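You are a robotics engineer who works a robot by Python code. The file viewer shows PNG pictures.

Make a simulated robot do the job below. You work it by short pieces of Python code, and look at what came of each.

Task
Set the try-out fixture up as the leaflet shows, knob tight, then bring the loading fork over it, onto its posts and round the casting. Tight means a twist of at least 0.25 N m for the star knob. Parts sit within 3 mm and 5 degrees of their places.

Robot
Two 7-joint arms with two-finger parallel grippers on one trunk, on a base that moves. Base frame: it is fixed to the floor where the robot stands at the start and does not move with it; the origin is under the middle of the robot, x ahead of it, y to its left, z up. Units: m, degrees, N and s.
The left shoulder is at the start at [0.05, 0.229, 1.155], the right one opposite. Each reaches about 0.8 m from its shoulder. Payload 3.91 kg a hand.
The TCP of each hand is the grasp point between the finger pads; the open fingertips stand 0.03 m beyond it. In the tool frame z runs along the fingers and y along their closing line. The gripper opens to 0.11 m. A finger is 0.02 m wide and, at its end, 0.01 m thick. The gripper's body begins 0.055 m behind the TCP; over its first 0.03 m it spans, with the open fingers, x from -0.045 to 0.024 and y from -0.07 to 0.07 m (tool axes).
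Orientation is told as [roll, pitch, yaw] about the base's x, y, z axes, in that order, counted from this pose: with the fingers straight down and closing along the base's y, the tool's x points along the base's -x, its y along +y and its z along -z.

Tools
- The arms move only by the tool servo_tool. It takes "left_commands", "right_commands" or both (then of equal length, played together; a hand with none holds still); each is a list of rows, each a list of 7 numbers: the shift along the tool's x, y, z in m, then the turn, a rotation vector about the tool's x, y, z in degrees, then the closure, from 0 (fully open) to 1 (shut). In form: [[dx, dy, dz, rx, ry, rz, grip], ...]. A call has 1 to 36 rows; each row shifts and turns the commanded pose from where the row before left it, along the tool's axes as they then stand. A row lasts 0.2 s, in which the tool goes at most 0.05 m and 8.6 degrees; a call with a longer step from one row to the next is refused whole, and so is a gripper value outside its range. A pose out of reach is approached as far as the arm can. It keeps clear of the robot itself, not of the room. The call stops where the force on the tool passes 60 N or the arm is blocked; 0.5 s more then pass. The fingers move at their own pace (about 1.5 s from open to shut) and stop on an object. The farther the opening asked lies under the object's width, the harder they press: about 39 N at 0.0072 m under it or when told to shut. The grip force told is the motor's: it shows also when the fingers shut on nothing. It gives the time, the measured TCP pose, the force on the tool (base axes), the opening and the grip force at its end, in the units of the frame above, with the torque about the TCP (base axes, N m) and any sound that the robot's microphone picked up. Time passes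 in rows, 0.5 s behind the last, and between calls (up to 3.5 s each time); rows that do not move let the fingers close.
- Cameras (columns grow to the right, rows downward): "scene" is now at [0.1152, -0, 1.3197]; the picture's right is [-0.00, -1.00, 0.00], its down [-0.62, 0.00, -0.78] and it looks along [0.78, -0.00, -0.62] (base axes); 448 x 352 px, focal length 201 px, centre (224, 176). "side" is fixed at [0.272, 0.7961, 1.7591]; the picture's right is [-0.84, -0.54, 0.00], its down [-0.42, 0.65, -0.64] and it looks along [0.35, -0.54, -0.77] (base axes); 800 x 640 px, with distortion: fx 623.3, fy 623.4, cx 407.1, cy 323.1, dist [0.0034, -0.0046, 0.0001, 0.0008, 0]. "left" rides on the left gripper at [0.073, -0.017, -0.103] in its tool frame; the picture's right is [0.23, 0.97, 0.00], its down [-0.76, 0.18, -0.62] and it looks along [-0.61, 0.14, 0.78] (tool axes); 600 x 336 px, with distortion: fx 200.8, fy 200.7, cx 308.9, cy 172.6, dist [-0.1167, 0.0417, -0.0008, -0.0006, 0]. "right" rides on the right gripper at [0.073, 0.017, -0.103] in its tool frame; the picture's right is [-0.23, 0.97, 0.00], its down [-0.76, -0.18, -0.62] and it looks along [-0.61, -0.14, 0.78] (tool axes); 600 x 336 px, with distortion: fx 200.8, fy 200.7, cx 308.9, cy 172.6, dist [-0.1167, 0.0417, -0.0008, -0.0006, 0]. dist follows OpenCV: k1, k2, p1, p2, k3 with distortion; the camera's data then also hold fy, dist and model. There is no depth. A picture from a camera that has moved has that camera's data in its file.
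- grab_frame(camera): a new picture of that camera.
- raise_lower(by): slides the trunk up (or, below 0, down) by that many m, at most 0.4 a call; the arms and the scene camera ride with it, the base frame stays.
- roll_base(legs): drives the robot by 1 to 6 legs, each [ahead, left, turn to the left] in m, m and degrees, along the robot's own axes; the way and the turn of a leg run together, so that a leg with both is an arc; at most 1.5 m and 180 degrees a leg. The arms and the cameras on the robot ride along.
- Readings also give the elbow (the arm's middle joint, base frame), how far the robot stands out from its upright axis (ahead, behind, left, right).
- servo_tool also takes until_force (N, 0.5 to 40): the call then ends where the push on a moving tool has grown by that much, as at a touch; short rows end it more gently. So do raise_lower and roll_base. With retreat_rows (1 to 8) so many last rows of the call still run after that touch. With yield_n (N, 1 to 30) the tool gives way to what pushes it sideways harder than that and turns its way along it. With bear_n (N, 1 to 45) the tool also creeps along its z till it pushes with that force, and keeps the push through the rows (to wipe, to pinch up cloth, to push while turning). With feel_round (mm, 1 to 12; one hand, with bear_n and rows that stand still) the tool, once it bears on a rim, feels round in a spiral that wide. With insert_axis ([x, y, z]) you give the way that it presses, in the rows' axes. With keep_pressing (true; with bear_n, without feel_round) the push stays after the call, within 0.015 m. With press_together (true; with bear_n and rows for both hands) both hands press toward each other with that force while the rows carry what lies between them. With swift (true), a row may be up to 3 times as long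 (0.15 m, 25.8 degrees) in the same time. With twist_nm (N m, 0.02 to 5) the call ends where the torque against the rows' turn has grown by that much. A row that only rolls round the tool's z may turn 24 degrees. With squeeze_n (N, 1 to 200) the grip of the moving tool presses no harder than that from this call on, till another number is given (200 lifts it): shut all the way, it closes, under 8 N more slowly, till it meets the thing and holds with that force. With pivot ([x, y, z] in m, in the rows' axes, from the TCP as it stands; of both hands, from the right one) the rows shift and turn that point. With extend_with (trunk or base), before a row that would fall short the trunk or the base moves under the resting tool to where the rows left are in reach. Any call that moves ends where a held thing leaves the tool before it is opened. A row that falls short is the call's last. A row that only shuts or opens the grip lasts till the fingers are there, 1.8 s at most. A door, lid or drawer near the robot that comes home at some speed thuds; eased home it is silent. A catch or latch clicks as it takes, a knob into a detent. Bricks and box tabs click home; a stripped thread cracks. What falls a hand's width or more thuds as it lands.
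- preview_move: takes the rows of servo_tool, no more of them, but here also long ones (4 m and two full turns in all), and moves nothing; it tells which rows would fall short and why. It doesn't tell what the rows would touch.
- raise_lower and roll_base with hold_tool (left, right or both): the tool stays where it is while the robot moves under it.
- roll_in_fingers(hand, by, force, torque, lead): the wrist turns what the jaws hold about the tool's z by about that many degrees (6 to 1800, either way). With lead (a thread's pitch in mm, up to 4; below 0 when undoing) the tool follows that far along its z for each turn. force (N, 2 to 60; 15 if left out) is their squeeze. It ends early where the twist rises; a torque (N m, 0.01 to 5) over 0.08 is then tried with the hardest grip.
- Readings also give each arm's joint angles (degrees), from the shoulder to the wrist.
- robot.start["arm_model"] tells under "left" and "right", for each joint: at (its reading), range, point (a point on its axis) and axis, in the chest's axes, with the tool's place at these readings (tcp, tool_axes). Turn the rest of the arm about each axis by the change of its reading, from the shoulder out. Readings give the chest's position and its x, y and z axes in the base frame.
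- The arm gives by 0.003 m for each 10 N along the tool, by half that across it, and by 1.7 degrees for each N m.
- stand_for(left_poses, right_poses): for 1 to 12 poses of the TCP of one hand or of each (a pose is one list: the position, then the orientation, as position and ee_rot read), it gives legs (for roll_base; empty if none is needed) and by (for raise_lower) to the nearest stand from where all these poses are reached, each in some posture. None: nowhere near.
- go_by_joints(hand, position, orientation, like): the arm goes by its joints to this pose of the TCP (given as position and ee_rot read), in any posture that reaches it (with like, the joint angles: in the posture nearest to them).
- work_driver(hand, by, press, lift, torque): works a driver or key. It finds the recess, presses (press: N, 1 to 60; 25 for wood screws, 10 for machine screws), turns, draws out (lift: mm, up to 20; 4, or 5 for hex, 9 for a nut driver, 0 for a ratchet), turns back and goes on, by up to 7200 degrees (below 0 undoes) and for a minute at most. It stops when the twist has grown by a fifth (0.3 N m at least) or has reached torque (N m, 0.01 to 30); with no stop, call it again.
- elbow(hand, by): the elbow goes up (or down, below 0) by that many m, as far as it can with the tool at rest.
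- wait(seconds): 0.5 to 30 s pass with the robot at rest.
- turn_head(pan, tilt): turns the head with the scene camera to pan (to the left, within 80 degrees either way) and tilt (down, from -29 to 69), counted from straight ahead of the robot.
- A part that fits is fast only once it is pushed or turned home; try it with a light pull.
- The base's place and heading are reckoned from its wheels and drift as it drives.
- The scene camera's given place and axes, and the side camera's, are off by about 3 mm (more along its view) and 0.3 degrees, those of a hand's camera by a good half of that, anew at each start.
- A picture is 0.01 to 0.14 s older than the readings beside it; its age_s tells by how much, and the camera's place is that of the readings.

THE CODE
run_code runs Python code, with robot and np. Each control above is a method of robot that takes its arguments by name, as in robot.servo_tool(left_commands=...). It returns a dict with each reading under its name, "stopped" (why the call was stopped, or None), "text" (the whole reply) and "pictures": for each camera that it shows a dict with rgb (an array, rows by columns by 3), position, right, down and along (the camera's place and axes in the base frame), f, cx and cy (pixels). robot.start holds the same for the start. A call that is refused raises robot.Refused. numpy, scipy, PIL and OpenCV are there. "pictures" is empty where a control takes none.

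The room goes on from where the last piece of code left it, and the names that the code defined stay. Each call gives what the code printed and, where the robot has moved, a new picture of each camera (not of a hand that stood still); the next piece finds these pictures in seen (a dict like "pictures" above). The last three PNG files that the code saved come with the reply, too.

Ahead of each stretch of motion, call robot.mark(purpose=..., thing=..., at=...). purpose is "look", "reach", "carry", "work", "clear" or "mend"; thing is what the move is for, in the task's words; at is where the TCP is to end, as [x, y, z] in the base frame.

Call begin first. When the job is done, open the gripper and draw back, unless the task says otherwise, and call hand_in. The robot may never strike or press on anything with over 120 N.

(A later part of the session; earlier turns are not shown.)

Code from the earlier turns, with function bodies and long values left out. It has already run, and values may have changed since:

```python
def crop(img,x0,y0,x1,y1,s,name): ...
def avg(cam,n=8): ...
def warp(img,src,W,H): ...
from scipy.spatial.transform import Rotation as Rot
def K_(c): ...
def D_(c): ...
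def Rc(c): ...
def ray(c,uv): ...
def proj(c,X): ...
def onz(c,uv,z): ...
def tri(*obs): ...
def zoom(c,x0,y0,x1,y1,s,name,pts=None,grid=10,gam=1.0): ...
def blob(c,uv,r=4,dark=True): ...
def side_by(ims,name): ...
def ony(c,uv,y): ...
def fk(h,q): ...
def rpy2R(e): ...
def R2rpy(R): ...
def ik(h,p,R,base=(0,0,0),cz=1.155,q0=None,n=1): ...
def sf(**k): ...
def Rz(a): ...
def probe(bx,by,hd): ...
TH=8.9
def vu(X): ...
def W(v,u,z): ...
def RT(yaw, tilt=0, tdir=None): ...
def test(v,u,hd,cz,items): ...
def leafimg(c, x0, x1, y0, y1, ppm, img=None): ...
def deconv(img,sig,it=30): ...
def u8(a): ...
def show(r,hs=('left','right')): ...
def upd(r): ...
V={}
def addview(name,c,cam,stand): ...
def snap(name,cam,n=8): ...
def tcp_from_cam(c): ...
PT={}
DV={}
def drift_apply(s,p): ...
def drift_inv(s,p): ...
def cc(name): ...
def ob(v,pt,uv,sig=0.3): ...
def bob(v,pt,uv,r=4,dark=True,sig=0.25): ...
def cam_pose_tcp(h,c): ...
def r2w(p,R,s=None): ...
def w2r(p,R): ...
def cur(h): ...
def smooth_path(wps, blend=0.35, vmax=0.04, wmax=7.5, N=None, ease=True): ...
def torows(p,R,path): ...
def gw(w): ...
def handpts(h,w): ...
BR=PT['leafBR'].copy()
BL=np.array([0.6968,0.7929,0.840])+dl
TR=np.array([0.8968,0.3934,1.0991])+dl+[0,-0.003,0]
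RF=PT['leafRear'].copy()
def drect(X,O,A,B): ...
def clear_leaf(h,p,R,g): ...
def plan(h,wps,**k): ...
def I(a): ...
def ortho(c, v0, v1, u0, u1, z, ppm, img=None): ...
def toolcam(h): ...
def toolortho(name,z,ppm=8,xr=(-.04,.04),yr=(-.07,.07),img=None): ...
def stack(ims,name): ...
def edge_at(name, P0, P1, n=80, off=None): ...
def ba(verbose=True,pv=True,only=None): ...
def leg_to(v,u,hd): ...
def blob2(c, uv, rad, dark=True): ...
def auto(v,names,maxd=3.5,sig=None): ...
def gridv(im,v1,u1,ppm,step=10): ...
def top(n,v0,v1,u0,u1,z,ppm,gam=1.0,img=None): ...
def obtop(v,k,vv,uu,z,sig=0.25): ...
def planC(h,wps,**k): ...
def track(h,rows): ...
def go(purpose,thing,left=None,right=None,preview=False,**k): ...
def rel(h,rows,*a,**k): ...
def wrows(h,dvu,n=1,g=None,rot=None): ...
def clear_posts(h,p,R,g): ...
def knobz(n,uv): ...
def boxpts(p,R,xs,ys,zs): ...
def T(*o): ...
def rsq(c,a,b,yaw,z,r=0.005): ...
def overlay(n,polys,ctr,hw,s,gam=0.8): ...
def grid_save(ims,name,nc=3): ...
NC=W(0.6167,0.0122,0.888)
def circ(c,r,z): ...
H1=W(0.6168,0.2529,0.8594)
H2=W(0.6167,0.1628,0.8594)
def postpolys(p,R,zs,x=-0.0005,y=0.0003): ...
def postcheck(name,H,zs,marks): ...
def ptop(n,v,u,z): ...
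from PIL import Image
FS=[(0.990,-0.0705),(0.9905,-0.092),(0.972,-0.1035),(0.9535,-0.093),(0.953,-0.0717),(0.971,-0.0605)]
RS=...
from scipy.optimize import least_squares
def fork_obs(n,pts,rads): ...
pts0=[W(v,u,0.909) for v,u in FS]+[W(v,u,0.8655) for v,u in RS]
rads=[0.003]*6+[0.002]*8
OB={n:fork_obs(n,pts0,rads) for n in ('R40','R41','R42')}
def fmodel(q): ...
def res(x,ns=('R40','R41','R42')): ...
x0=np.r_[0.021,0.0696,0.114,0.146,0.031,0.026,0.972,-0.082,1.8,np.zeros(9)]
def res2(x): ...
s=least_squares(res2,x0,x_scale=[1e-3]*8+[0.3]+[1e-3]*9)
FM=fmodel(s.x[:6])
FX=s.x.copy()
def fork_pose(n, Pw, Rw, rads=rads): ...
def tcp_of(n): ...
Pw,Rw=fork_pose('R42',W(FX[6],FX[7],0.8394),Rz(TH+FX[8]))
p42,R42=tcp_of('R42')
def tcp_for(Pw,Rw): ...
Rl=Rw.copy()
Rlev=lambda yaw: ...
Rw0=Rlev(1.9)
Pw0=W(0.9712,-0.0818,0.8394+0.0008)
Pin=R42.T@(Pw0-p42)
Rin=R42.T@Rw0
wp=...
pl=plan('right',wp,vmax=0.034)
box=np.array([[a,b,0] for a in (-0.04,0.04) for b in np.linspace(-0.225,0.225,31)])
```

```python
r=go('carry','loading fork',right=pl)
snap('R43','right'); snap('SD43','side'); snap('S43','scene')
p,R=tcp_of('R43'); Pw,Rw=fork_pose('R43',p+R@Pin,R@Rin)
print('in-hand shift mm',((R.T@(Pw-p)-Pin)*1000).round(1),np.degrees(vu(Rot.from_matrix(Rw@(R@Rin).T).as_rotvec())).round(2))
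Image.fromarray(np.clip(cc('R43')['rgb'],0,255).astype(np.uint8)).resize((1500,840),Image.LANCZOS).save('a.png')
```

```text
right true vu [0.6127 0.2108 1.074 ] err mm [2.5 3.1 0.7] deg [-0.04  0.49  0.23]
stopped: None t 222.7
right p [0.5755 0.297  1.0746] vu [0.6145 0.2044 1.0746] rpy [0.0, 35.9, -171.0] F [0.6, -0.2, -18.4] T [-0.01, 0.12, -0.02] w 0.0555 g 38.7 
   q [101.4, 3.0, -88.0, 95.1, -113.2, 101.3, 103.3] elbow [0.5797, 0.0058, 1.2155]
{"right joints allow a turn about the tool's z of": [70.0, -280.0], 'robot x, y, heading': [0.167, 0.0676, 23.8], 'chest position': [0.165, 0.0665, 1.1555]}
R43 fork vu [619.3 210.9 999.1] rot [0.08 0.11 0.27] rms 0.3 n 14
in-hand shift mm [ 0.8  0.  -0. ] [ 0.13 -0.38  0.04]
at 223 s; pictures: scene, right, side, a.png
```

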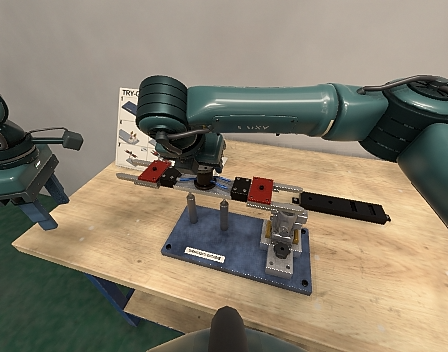

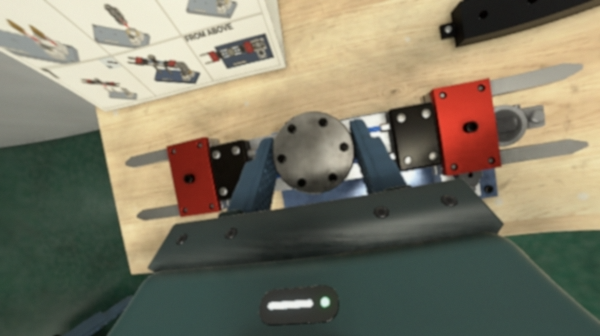

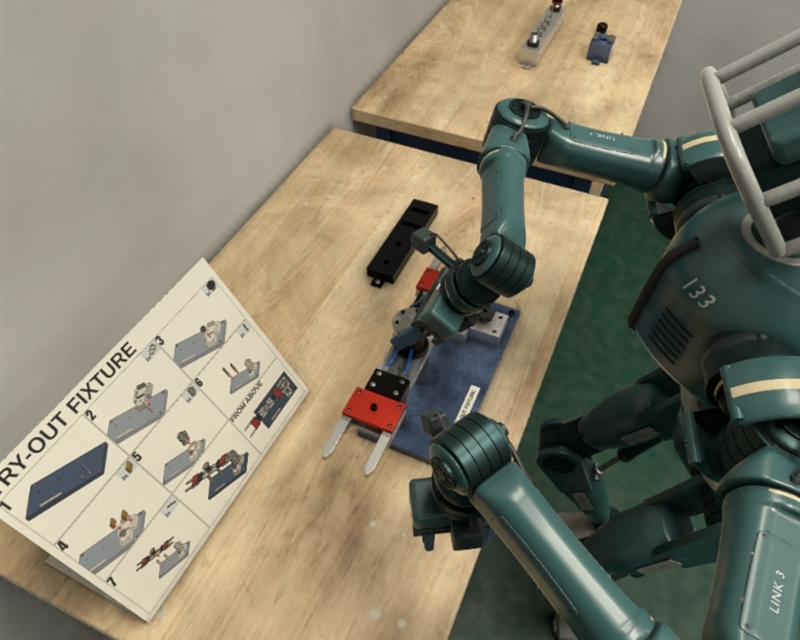

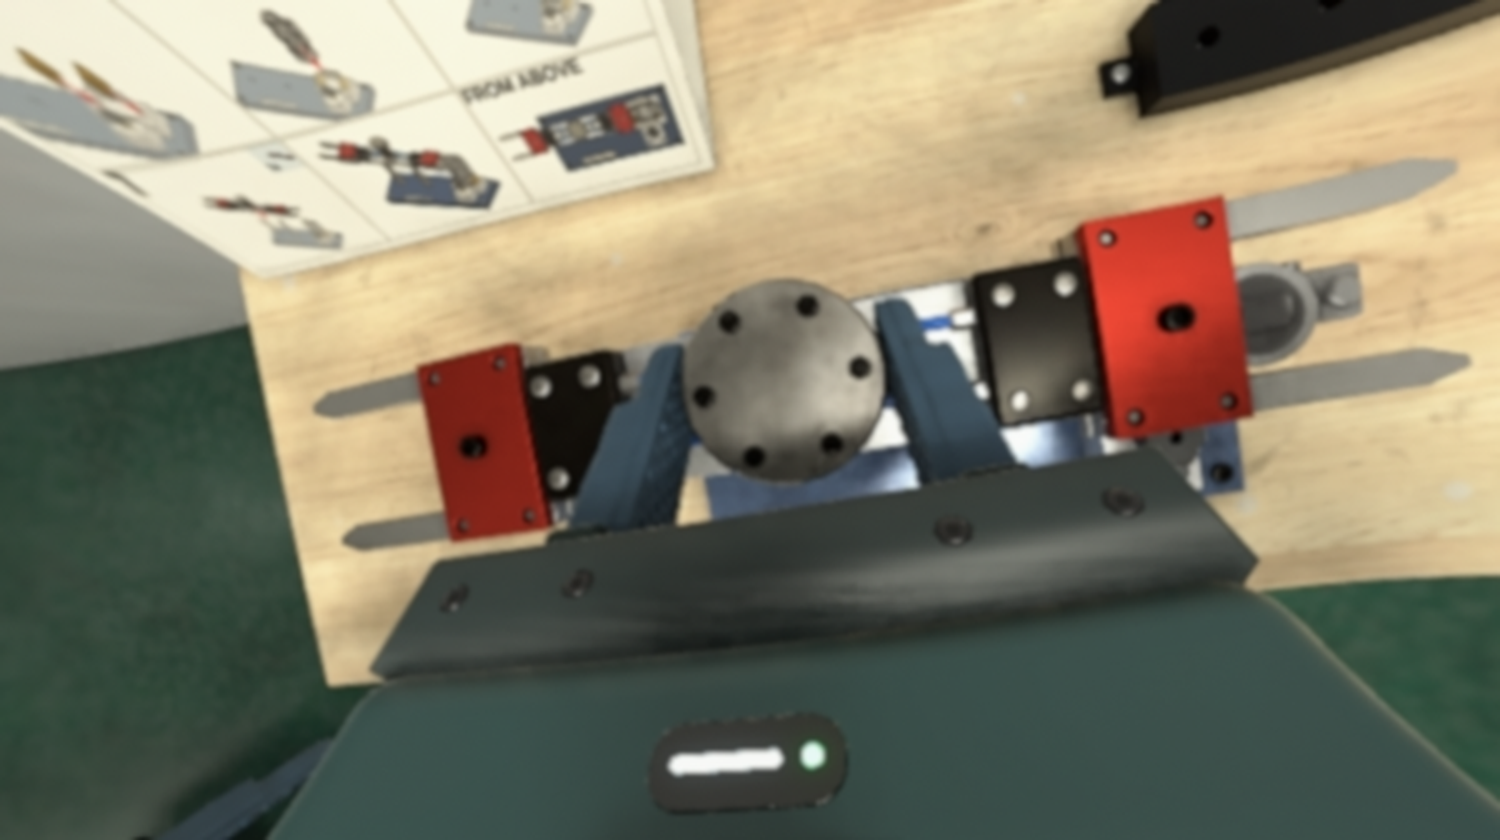

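```python
print({k:(vu(v)*1000).round(1).tolist() for k,v in PT.items()})
print(vu(H1),vu(H2),vu(NC), list(DV.keys()))
top('R43',0.44,0.80,-0.08,0.36,0.8594,3).save('a.png')
top('R43',0.55,0.69,-0.07,0.10,0.978,7).save('b.png')
```

```text
{'c_fl': [662.6, 282.8, 861.1], 'c_fr': [661.4, -47.7, 861.1], 'c_nl': [522.8, 283.1, 861.0], 'c_nr': [521.6, -47.3, 861.0], 'h1': [617.1, 252.9, 859.4], 'h2': [616.8, 162.7, 859.4], 'knob': [898.7, 196.6, 864.5], 'leafBR': [793.4, 254.0, 843.9], 'leafRear': [972.9, 240.9, 850.7], 'n_hf': [593.1, -436.2, 867.9], 'n_hn': [557.2, -441.0, 867.9], 'n_stud': [571.6, -412.9, 867.9], 'pinL_top': [532.0, 29.8, 878.0], 'pinR_top': [532.2, -6.3, 877.0], 'sp1': [644.8, -385.6, 839.3], 'sp2': [451.9, -391.5, 839.3], 'sp3': [482.6, -193.9, 839.3], 'sp4': [606.5, -84.5, 839.3], 'sp5': [489.8, -76.8, 839.3], 'stud_top': [558.9, 11.2, 899.2], 'knob2': [818.4, 175.0, 864.5], 'n_k1': [606.7, -311.3, 867.9], 'n_k2': [510.9, -324.1, 867.9], 'n_k3': [616.7, -386.4, 867.9], 'n_k4': [521.7, -398.9, 867.9], 'm_L': [535.7, 27.0, 942.6], 'm_R': [535.7, -8.8, 943.4], 'm_stud': [561.8, 9.7, 944.0], 'N_L': [532.2, 30.8, 888.1], 'N_R': [533.1, -12.6, 888.2], 'N_bl': [579.4, 60.3, 888.1], 'N_br': [580.0, -36.5, 888.1], 'N_stud': [559.7, 12.0, 888.1]}
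[0.6168 0.2529 0.8594] [0.6167 0.1628 0.8594] [0.6167 0.0122 0.888 ] ['C0', 'C1', 'L0', 'L1', 'R0', 'R1', 'C2', 'L2', 'C3', 'L3', 'L4', 'L5', 'R2', 'C4', 'R3', 'C5', 'R5', 'C6', 'C7', 'L7', 'R6']
at 223 s; pictures: a.png, b.png
```

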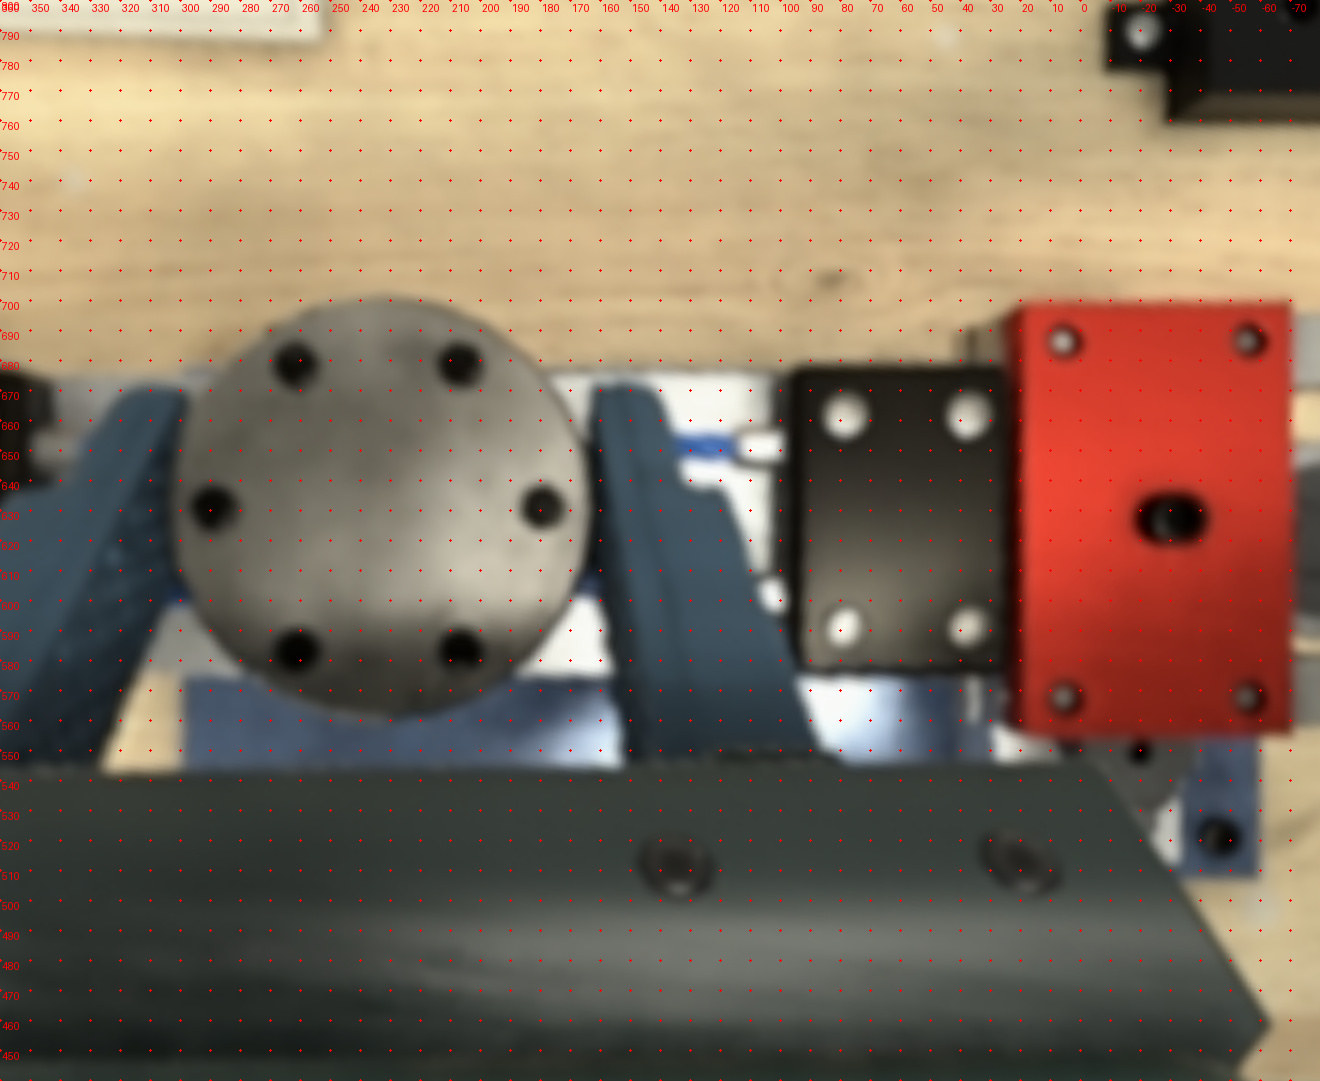

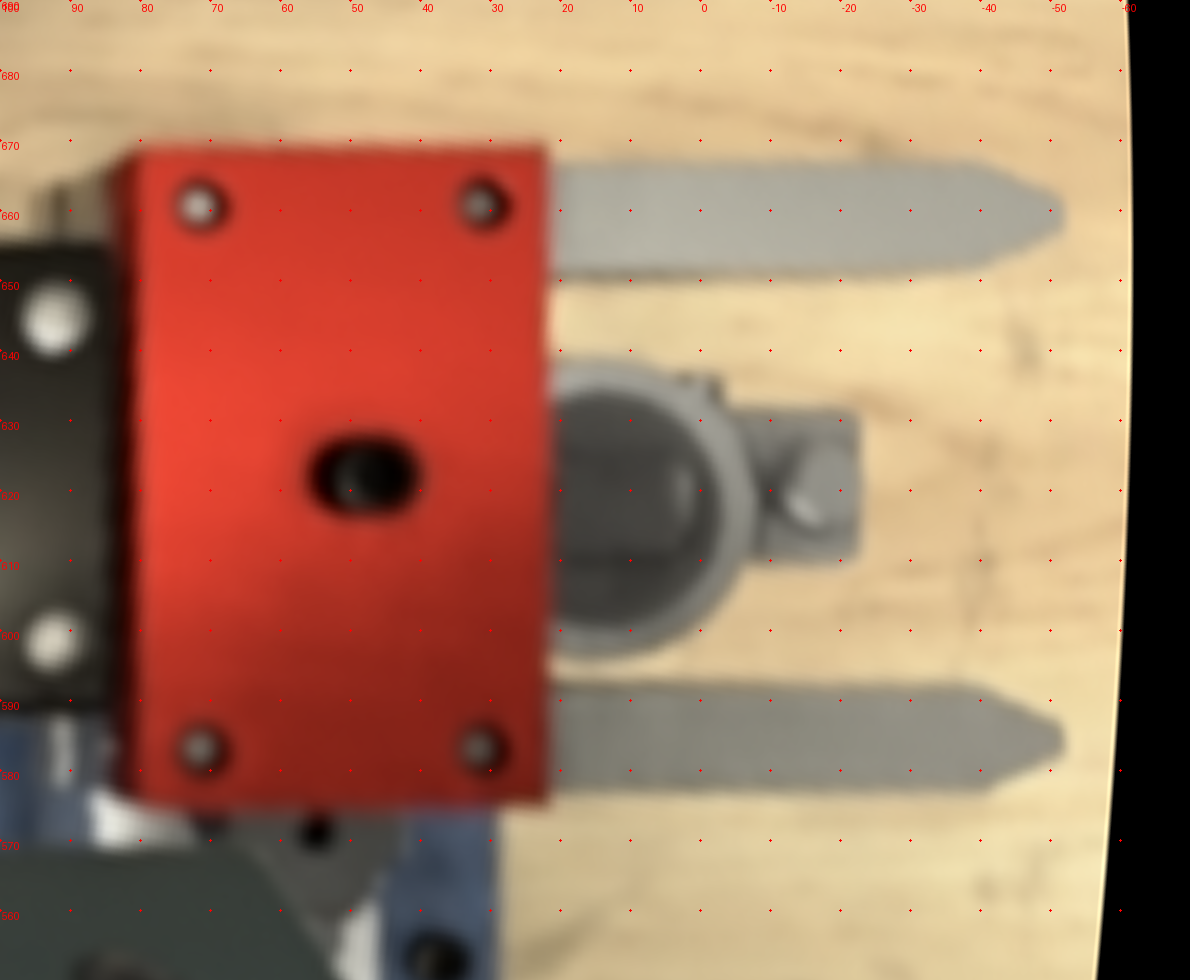

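```python
def fpoly(Pw,Rw):
    L=[]
    for sg in (1,-1):
        q=np.array([[0.038,sg*0.110,0.025],[0.038,sg*0.158,0.025],[-0.038,sg*0.158,0.025],[-0.038,sg*0.110,0.025],[0.038,sg*0.110,0.025]]); L.append(q@Rw.T+Pw)
        for x in FM[6:]:
            if np.sign(x[1])==sg: L.append(circ(x,0.001,x[2])@Rw.T+Pw)
    L.append(circ([0,0],0.0278,0.069)@Rw.T+Pw)
    L.append(np.array([[-0.028,-0.11,0],[-0.028,0.11,0]])@Rw.T+Pw)
    return L
posts=[circ(H,0.011,0.955) for H in (H1,H2)]+[circ(H,0.011,0.8594) for H in (H1,H2)]+[circ(H,0.002,0.969) for H in (H1,H2)]+[circ(NC,0.022,0.978)]
marks=[circ(PT[k],0.002,PT[k][2]) for k in ('c_fl','c_fr','c_nl','c_nr')]
overlay('S43',fpoly(Pw,Rw)+posts+marks,W(0.6167,0.18,0.95),100,7).save('a.png')
overlay('SD43',fpoly(Pw,Rw)+posts+marks,W(0.6167,0.23,0.97),110,6).save('b.png')
```

```text
at 223 s; pictures: a.png, b.png
```

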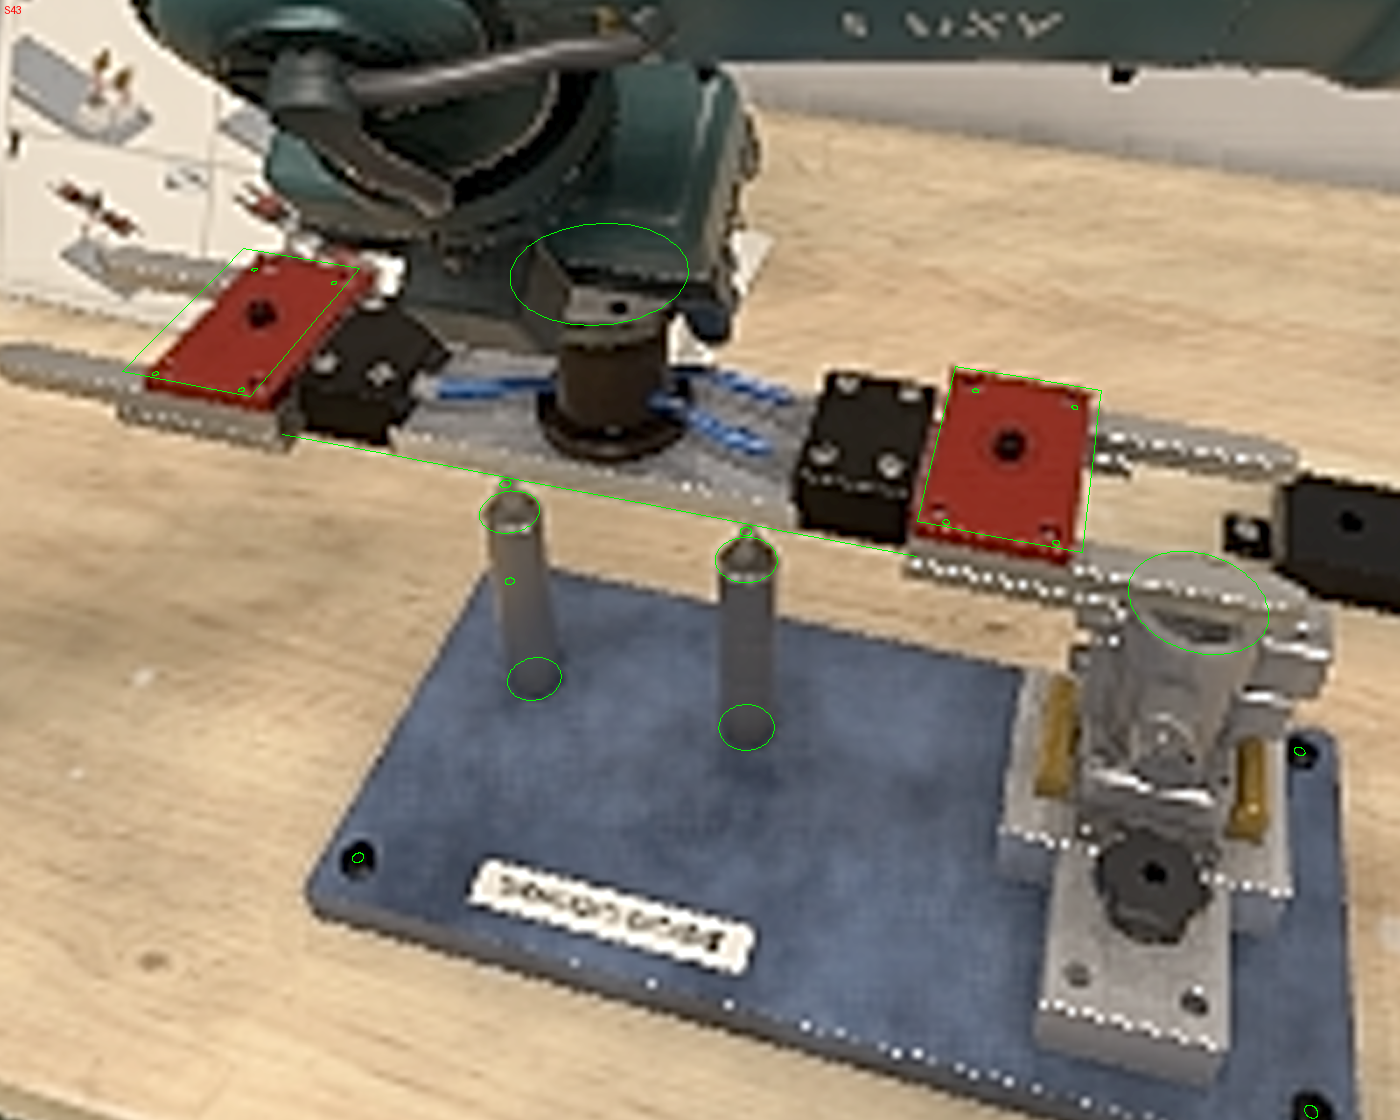

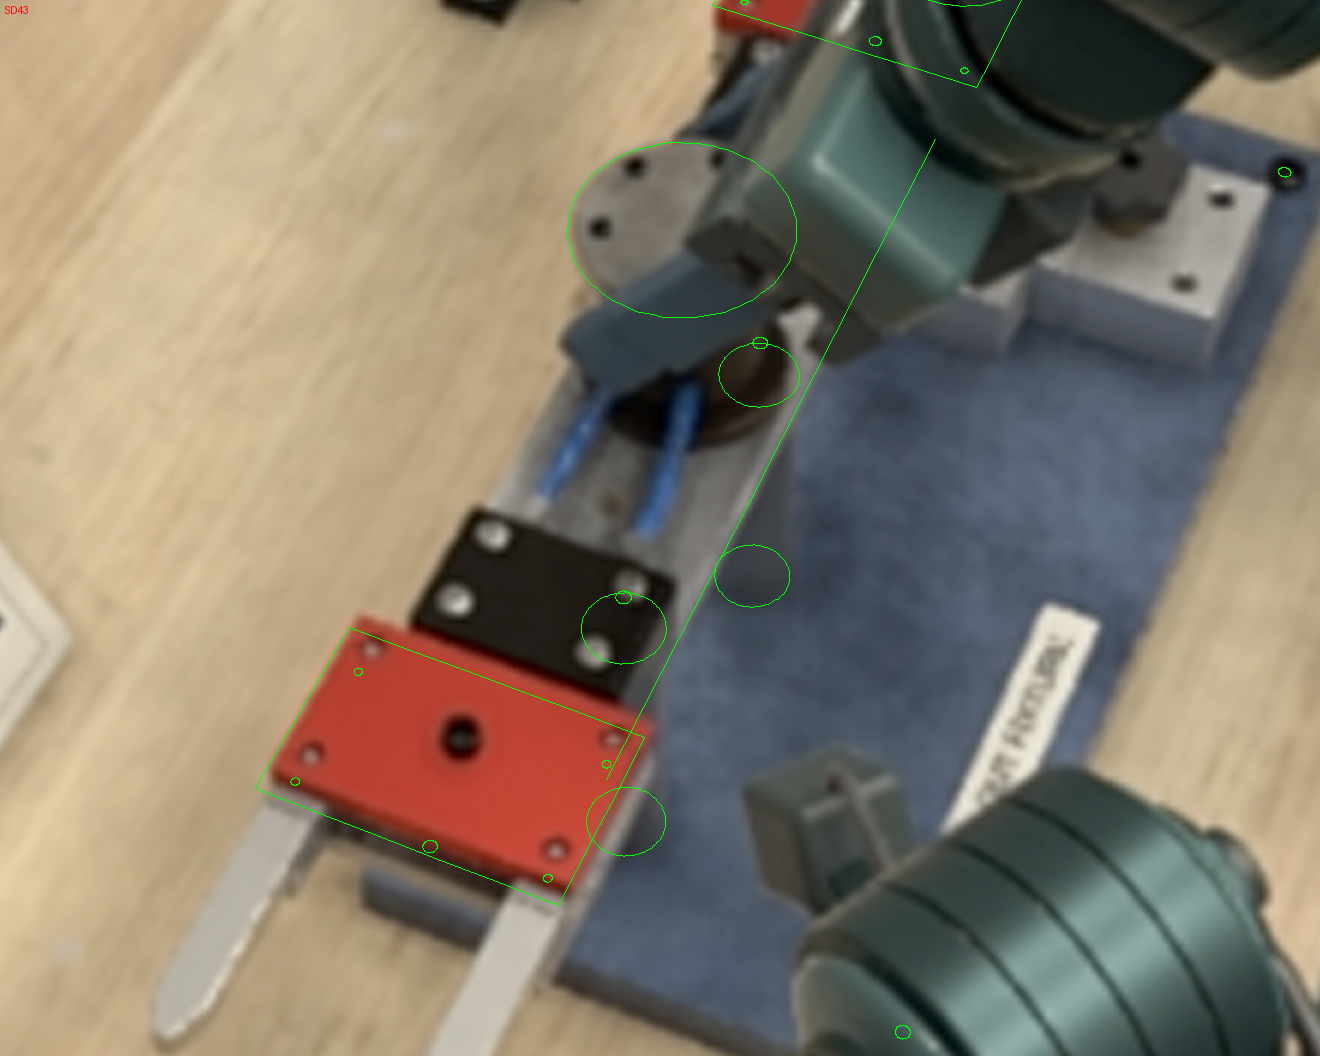

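```python
def unz(n,ctr,hw,s,xy):
    u,v=proj(cc(n),ctr); return np.array([u-hw,v-hw*0.8])+np.array(xy)/s
sS=lambda xy: unz('S43',W(0.6167,0.18,0.95),100,7,xy)
sD=lambda xy: unz('SD43',W(0.6167,0.23,0.97),110,6,xy)
def model(m):
    rf,zf,a,b,w,zr,uc,zc,ba,bb,bw,zb=m
    M={}
    for i,t in enumerate(np.radians([30,-30,-90,-150,150,90])): M['f%d'%i]=[rf*np.cos(t),rf*np.sin(t),zf]
    for S,sg in (('L',1),('R',-1)):
        for F,sv in (('f',1),('n',-1)):
            M['r'+S+F+'i']=[sv*w,sg*a,zr]; M['r'+S+F+'o']=[sv*w,sg*b,zr]
            M['b'+S+F+'i']=[sv*bw,sg*ba,zb]; M['b'+S+F+'o']=[sv*bw,sg*bb,zb]
        M['c'+S]=[0,sg*(a+b)/2,zc]
    return {k:np.array(v) for k,v in M.items()}
obs=[]
o43=fork_obs('R43',list((Rw@FM.T).T+Pw),rads)
for k,uv in zip(['f0','f1','f2','f3','f4','f5','rLfo','rLfi','rLno','rLni','rRfi','rRfo','rRni','rRno'],o43): obs.append(('R43',k,uv,0.3))
for k,xy in dict(bLfo=(540,386),bLfi=(589,376),bLno=(558,478),bRfi=(1002,294),bRfo=(1065,284),bRni=(1019,400),bRno=(1081,390),cL=(473,446),cR=(1176,318)).items(): obs.append(('R43',k,np.array(xy)/2.5,0.6))
for k,xy in dict(rLfi=(372,650),rLfo=(311,754),rLni=(613,739),rLno=(555,849),cL=(461,736),bLfi=(492,536),bLfo=(455,600),bLni=(630,585),bLno=(594,653),f1=(634,167),f0=(600,228),f2=(718,160)).items(): obs.append(('SD43',k,sD(xy),0.35))
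for k,xy in dict(cL=(261,314),cR=(1009,445),rRni=(938,516),rRno=(1049,534),bLno=(325,362),bLni=(382,372),bRfi=(848,384),bRfo=(911,395),bRni=(824,455),bRno=(889,466)).items(): obs.append(('S43',k,sS(xy),0.4))
fix=[]
for n,ks in (('S43',('c_fr','c_nl','c_nr')),('SD43',('c_nr',)),('R43',('c_nr',))):
    c=cc(n)
    for k in ks:
        uv=proj(c,PT[k]); b=blob2(c,uv,0.0065*c['f']/np.linalg.norm(PT[k]-c['position'])); print(n,k,(b-uv).round(2)); fix.append((n,PT[k],b,0.3))
m0=np.array([0.0213,0.069,0.114,0.146,0.031,0.026,0,0.03,0.07,0.09,0.018,0.028]); VN=['R43','SD43','S43']
def camd(n,d):
    q=dict(cc(n)); q['position']=q['position']+d[:3]; R2=Rc(q)@Rot.from_rotvec(np.radians(d[3:])).as_matrix().T; q['right'],q['down'],q['along']=R2; return q
def f(x,pr=False):
    M=model(x[:12]); P=W(*x[12:15]); R=Rz(TH)@Rot.from_rotvec(np.radians(x[15:18])).as_matrix(); r=[]
    C={n:camd(n,x[18+6*i:24+6*i]) for i,n in enumerate(VN)}
    for n,k,uv,sg in obs:
        e=proj(C[n],P+R@M[k])-uv; r+=list(e/sg)
        if pr: print(n,k,e.round(1),end='; ')
    for n,X,uv,sg in fix: r+=list((proj(C[n],X)-uv)/sg)
    r+=list(x[18:]/np.tile([0.0008]*3+[0.08]*3,3)); r.append(x[6]*1e3); r.append((x[1]-0.069)/0.001)
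    return np.array(r)
s=least_squares(f,np.r_[m0,vu(Pw),0,0,0.27,np.zeros(18)],x_scale=[1e-3]*15+[0.2]*3+([1e-3]*3+[0.1]*3)*3,loss='soft_l1')
f(s.x,True); print(); print((s.x[:12]*1000).round(1)); print('fork',(s.x[12:15]*1000).round(1),s.x[15:18].round(2)); print((s.x[18:].reshape(3,6)*[1e3,1e3,1e3,1,1,1]).round(2))
```

```text
S43 c_fr [0.02 0.35]
S43 c_nl [-0.11  0.16]
S43 c_nr [0.13 0.26]
SD43 c_nr [0.21 0.26]
R43 c_nr [-1.04  0.08]
R43 f0 [-0.1  0. ]; R43 f1 [0.2 0.1]; R43 f2 [0.1 0.2]; R43 f3 [0. 0.]; R43 f4 [-0.1 -0.3]; R43 f5 [0.1 0.3]; R43 rLfo [ 0.3 -1.3]; R43 rLfi [-0.  -0.1]; R43 rLno [-0.  -0.2]; R43 rLni [-0.1  0.1]; R43 rRfi [-0.4  0.2]; R43 rRfo [-0.   0.1]; R43 rRni [-0.  -0.5]; R43 rRno [0.1 0.2]; R43 bLfo [-0.   0.2]; R43 bLfi [-0.1 -0. ]; R43 bLno [-0.2  0.2]; R43 bRfi [0.1 0.1]; R43 bRfo [-0.5 -0.4]; R43 bRni [ 0.4 -0.2]; R43 bRno [ 0.  -0.5]; R43 cL [-0.4  0.6]; R43 cR [ 0.3 -0.3]; SD43 rLfi [-0.3 -0.3]; SD43 rLfo [-0.3  0. ]; SD43 rLni [ 0.  -0.1]; SD43 rLno [ 0.2 -0.1]; SD43 cL [-0.   0.8]; SD43 bLfi [ 0.1 -0.1]; SD43 bLfo [0.  0.3]; SD43 bLni [ 0.1 -0. ]; SD43 bLno [ 0.1 -0.1]; SD43 f1 [ 0. -0.]; SD43 f0 [-0.2 -0.1]; SD43 f2 [ 0.3 -0.1]; S43 cL [-0.2  0.1]; S43 cR [0.1 0.2]; S43 rRni [ 0.7 -0.8]; S43 rRno [ 0.1 -0.5]; S43 bLno [-0.1  0.3]; S43 bLni [-0.1  0.3]; S43 bRfi [-0.1 -0.1]; S43 bRfo [-0.2 -0.1]; S43 bRni [-0.2 -0.1]; S43 bRno [-0.   0.1]; 
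[ 21.   69.  114.6 146.2  31.1  23.1   0.   25.5  74.9  95.8  18.   24.7]
fork [ 619.1  209.2 1001.7] [-0.01  0.15  0.18]
[[ 0.22 -1.12 -0.44 -0.06  0.   -0.03]
 [ 0.04 -0.18  0.2  -0.01 -0.03 -0.  ]
 [ 0.09  0.19  0.36 -0.02 -0.03  0.05]]
at 223 s; pictures: none, as the robot has not moved
```

```python
MM=model(s.x[:12]); FM=np.array([MM[k] for k in ['f0','f1','f2','f3','f4','f5','rLfo','rLfi','rLno','rLni','rRfi','rRfo','rRni','rRno']])
Pw43,Rw43=fork_pose('R43',Pw,Rw); p,R=tcp_of('R43'); Pin=R.T@(Pw43-p); Rin=R.T@Rw43
rows=wrows('right',[-0.0023,-0.0014,-0.014],3,rot=[0,0,-0.2])+wrows('right',[0,0,-0.012],3)
r=rel('right',rows,'carry','loading fork',until_force=6)
snap('R44','right'); snap('SD44','side'); snap('S44','scene')
p,R=tcp_of('R44'); Pw,Rw=fork_pose('R44',p+R@Pin,R@Rin)
top('R44',0.48,0.72,-0.08,0.36,0.8594,3).save('a.png')
top('R44',0.55,0.69,-0.07,0.10,0.978,7).save('b.png')
```

```text
R43 fork vu [ 619.1  210.5 1002.2] rot [0.04 0.14 0.25] rms 0.29 n 14
right true vu [0.6088 0.2096 1.0494] rpy rel [  -0.03   36.01 -179.9 ]
stopped: None t 225.1
right p [0.572  0.2959 1.0481] vu [0.6109 0.2038 1.0481] rpy [0.0, 36.0, -171.6] F [0.0, -0.4, -18.0] T [-0.02, 0.11, -0.02] w 0.0555 g 39.0 
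   q [99.2, 3.1, -90.2, 96.8, -115.3, 100.3, 106.0] elbow [0.5808, 0.0034, 1.2025]
{"right joints allow a turn about the tool's z of": [70.0, -280.0], 'robot x, y, heading': [0.1669, 0.0676, 23.8], 'chest position': [0.1648, 0.0666, 1.1555]}
R44 fork vu [615.4 209.3 977.7] rot [ 0.16 -0.12 -0.2 ] rms 0.33 n 14
at 225 s; pictures: scene, right, side, a.png, b.png
```

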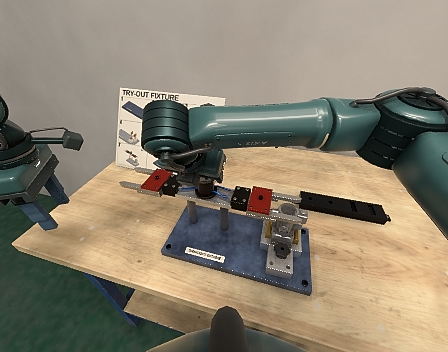

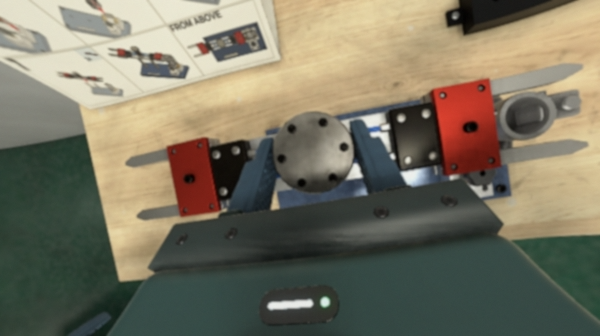

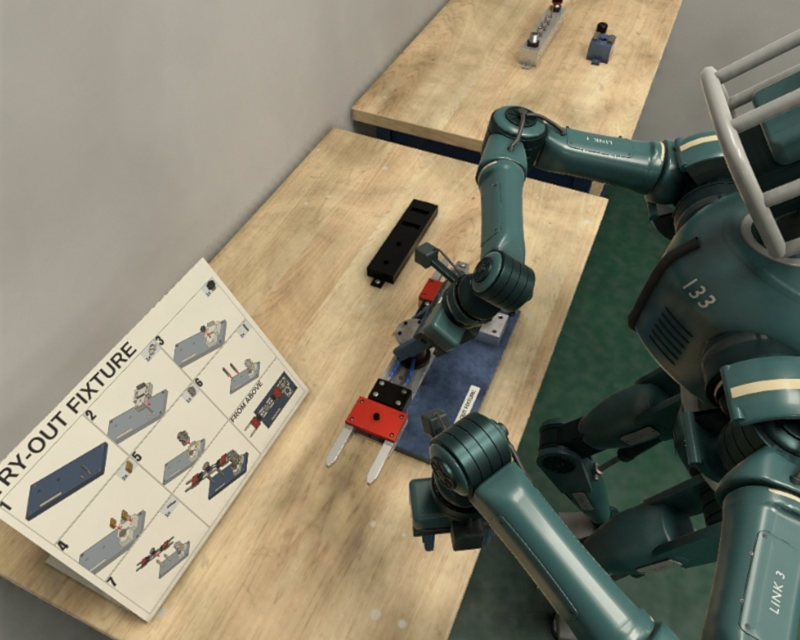

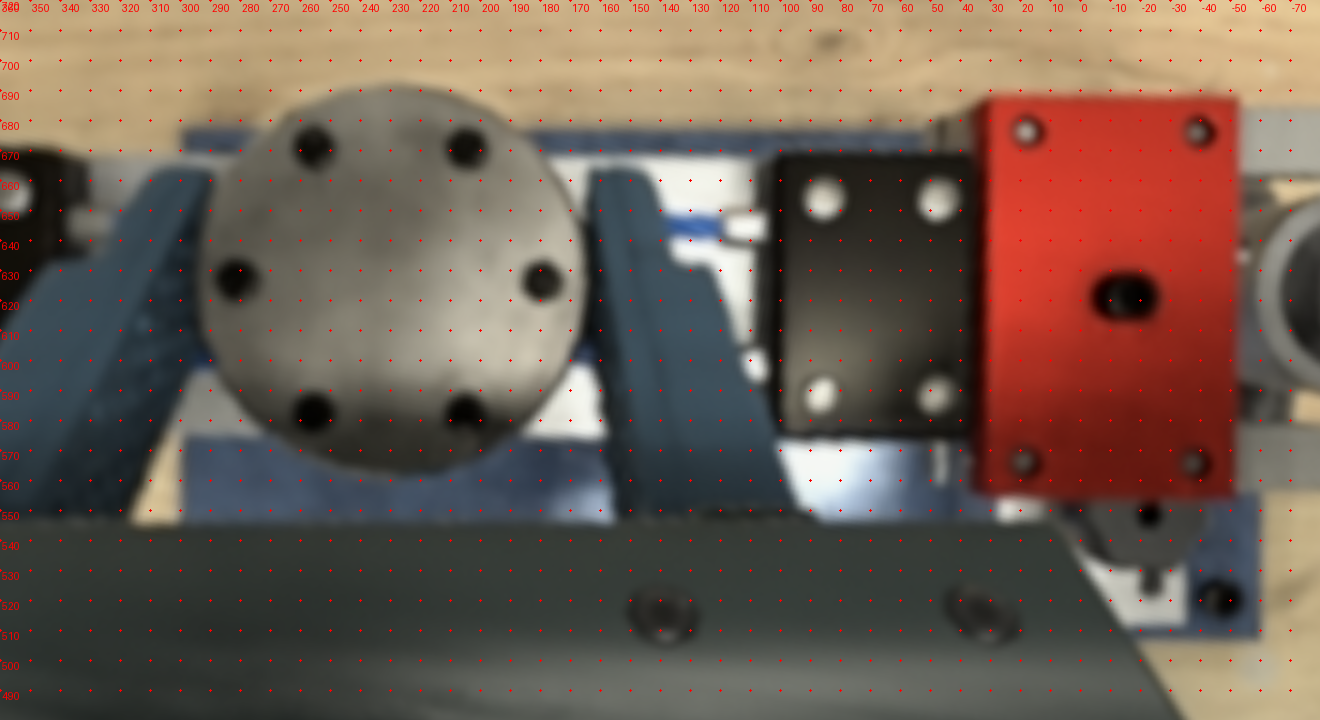

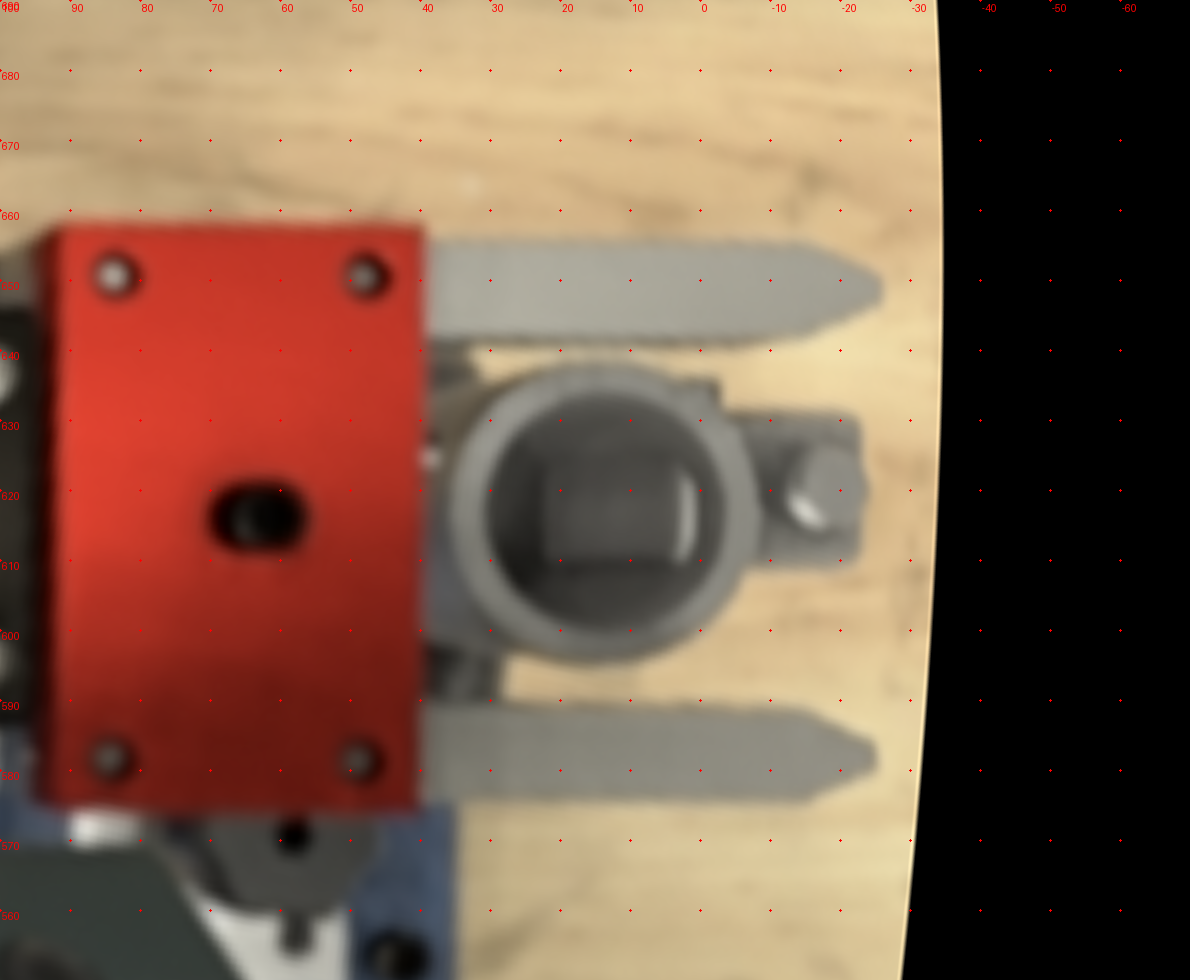

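```python
rows=wrows('right',[0.0013,0,-0.005],2,rot=[0,0,0.2])+wrows('right',[0,0,-0.022],7)
r=rel('right',rows,'carry','loading fork',until_force=12)
print(r['text'][:400])
snap('R45','right'); snap('SD45','side'); snap('S45','scene')
p,R=tcp_of('R45'); Pw,Rw=fork_pose('R45',p+R@Pin,R@Rin)
print('in-hand shift mm',((R.T@(Pw-p)-Pin)*1000).round(1),np.degrees(vu(Rot.from_matrix(Rw@(R@Rin).T).as_rotvec())).round(2))
top('R45',0.55,0.69,-0.07,0.10,0.978,7).save('b.png')
overlay('S45',[],W(0.6167,0.18,0.95),100,7).save('a.png')
overlay('SD45',[],W(0.6167,0.23,0.96),110,6).save('c.png')
```

```text
right true vu [0.61   0.2074 1.03  ] rpy rel [   0.01   35.98 -179.78]
stopped: stopped in row 9 (right hand): the force on the tool changed by as much as was asked; the commanded pose now lies on the row's line, as far along as the tool got t 227.5
right p [0.5723 0.2958 1.0303] vu [0.6112 0.2037 1.0303] rpy [0.1, 36.1, -171.3] F [0.6, 0.4, -14.5] T [-0.02, 0.1, 0.06] w 0.0555 g 38.9 
   q [98.7, 3.1, -92.1, 97.1, -115.9, 98.9, 106.9] elbow [0.5829, 0.0034, 1.197]
{"right joints allow a turn about the tool's z of": [70.0, -280.0], 'robot x, y, heading': [0.1669, 0.0676, 23.9], 'chest position': [0.165, 0.0678, 1.1499], 'stopped in row 9 (right hand)': "the force on the tool changed by as much as was asked; the commanded pose now lies on the row's line, as far along as the tool got"}
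time: 227.5
left_position: [0.379, 0.5226, 1.0394]
left_ee_rot: [0.2, 0.2, 128.3]
left_wrist_force: [0.1, 0.6, 0.6]
left_torque: [0.02, -0.03, 0.03]
left_gripper_width: 0.0559
left_grasp_force: 0.0
left_joint angles: [96.2, 73.4, -81.4, 116.4, -81.7, 102.1, -31.4]
left_elbow: [0.0973, 0.6064, 1.1652]
right_position: [0.5723, 0.2958, 1.0303]
right_ee_rot: [0.1, 36.1, -171.3]
right_wrist_force: [0.6
R45 fork vu [616.5 207.1 958.3] rot [ 0.11  0.01 -0.05] rms 0.26 n 14
in-hand shift mm [-0.   0.  -0.1] [0.01 0.06 0.07]
at 227 s; pictures: scene, right, side, b.png, a.png, c.png
```

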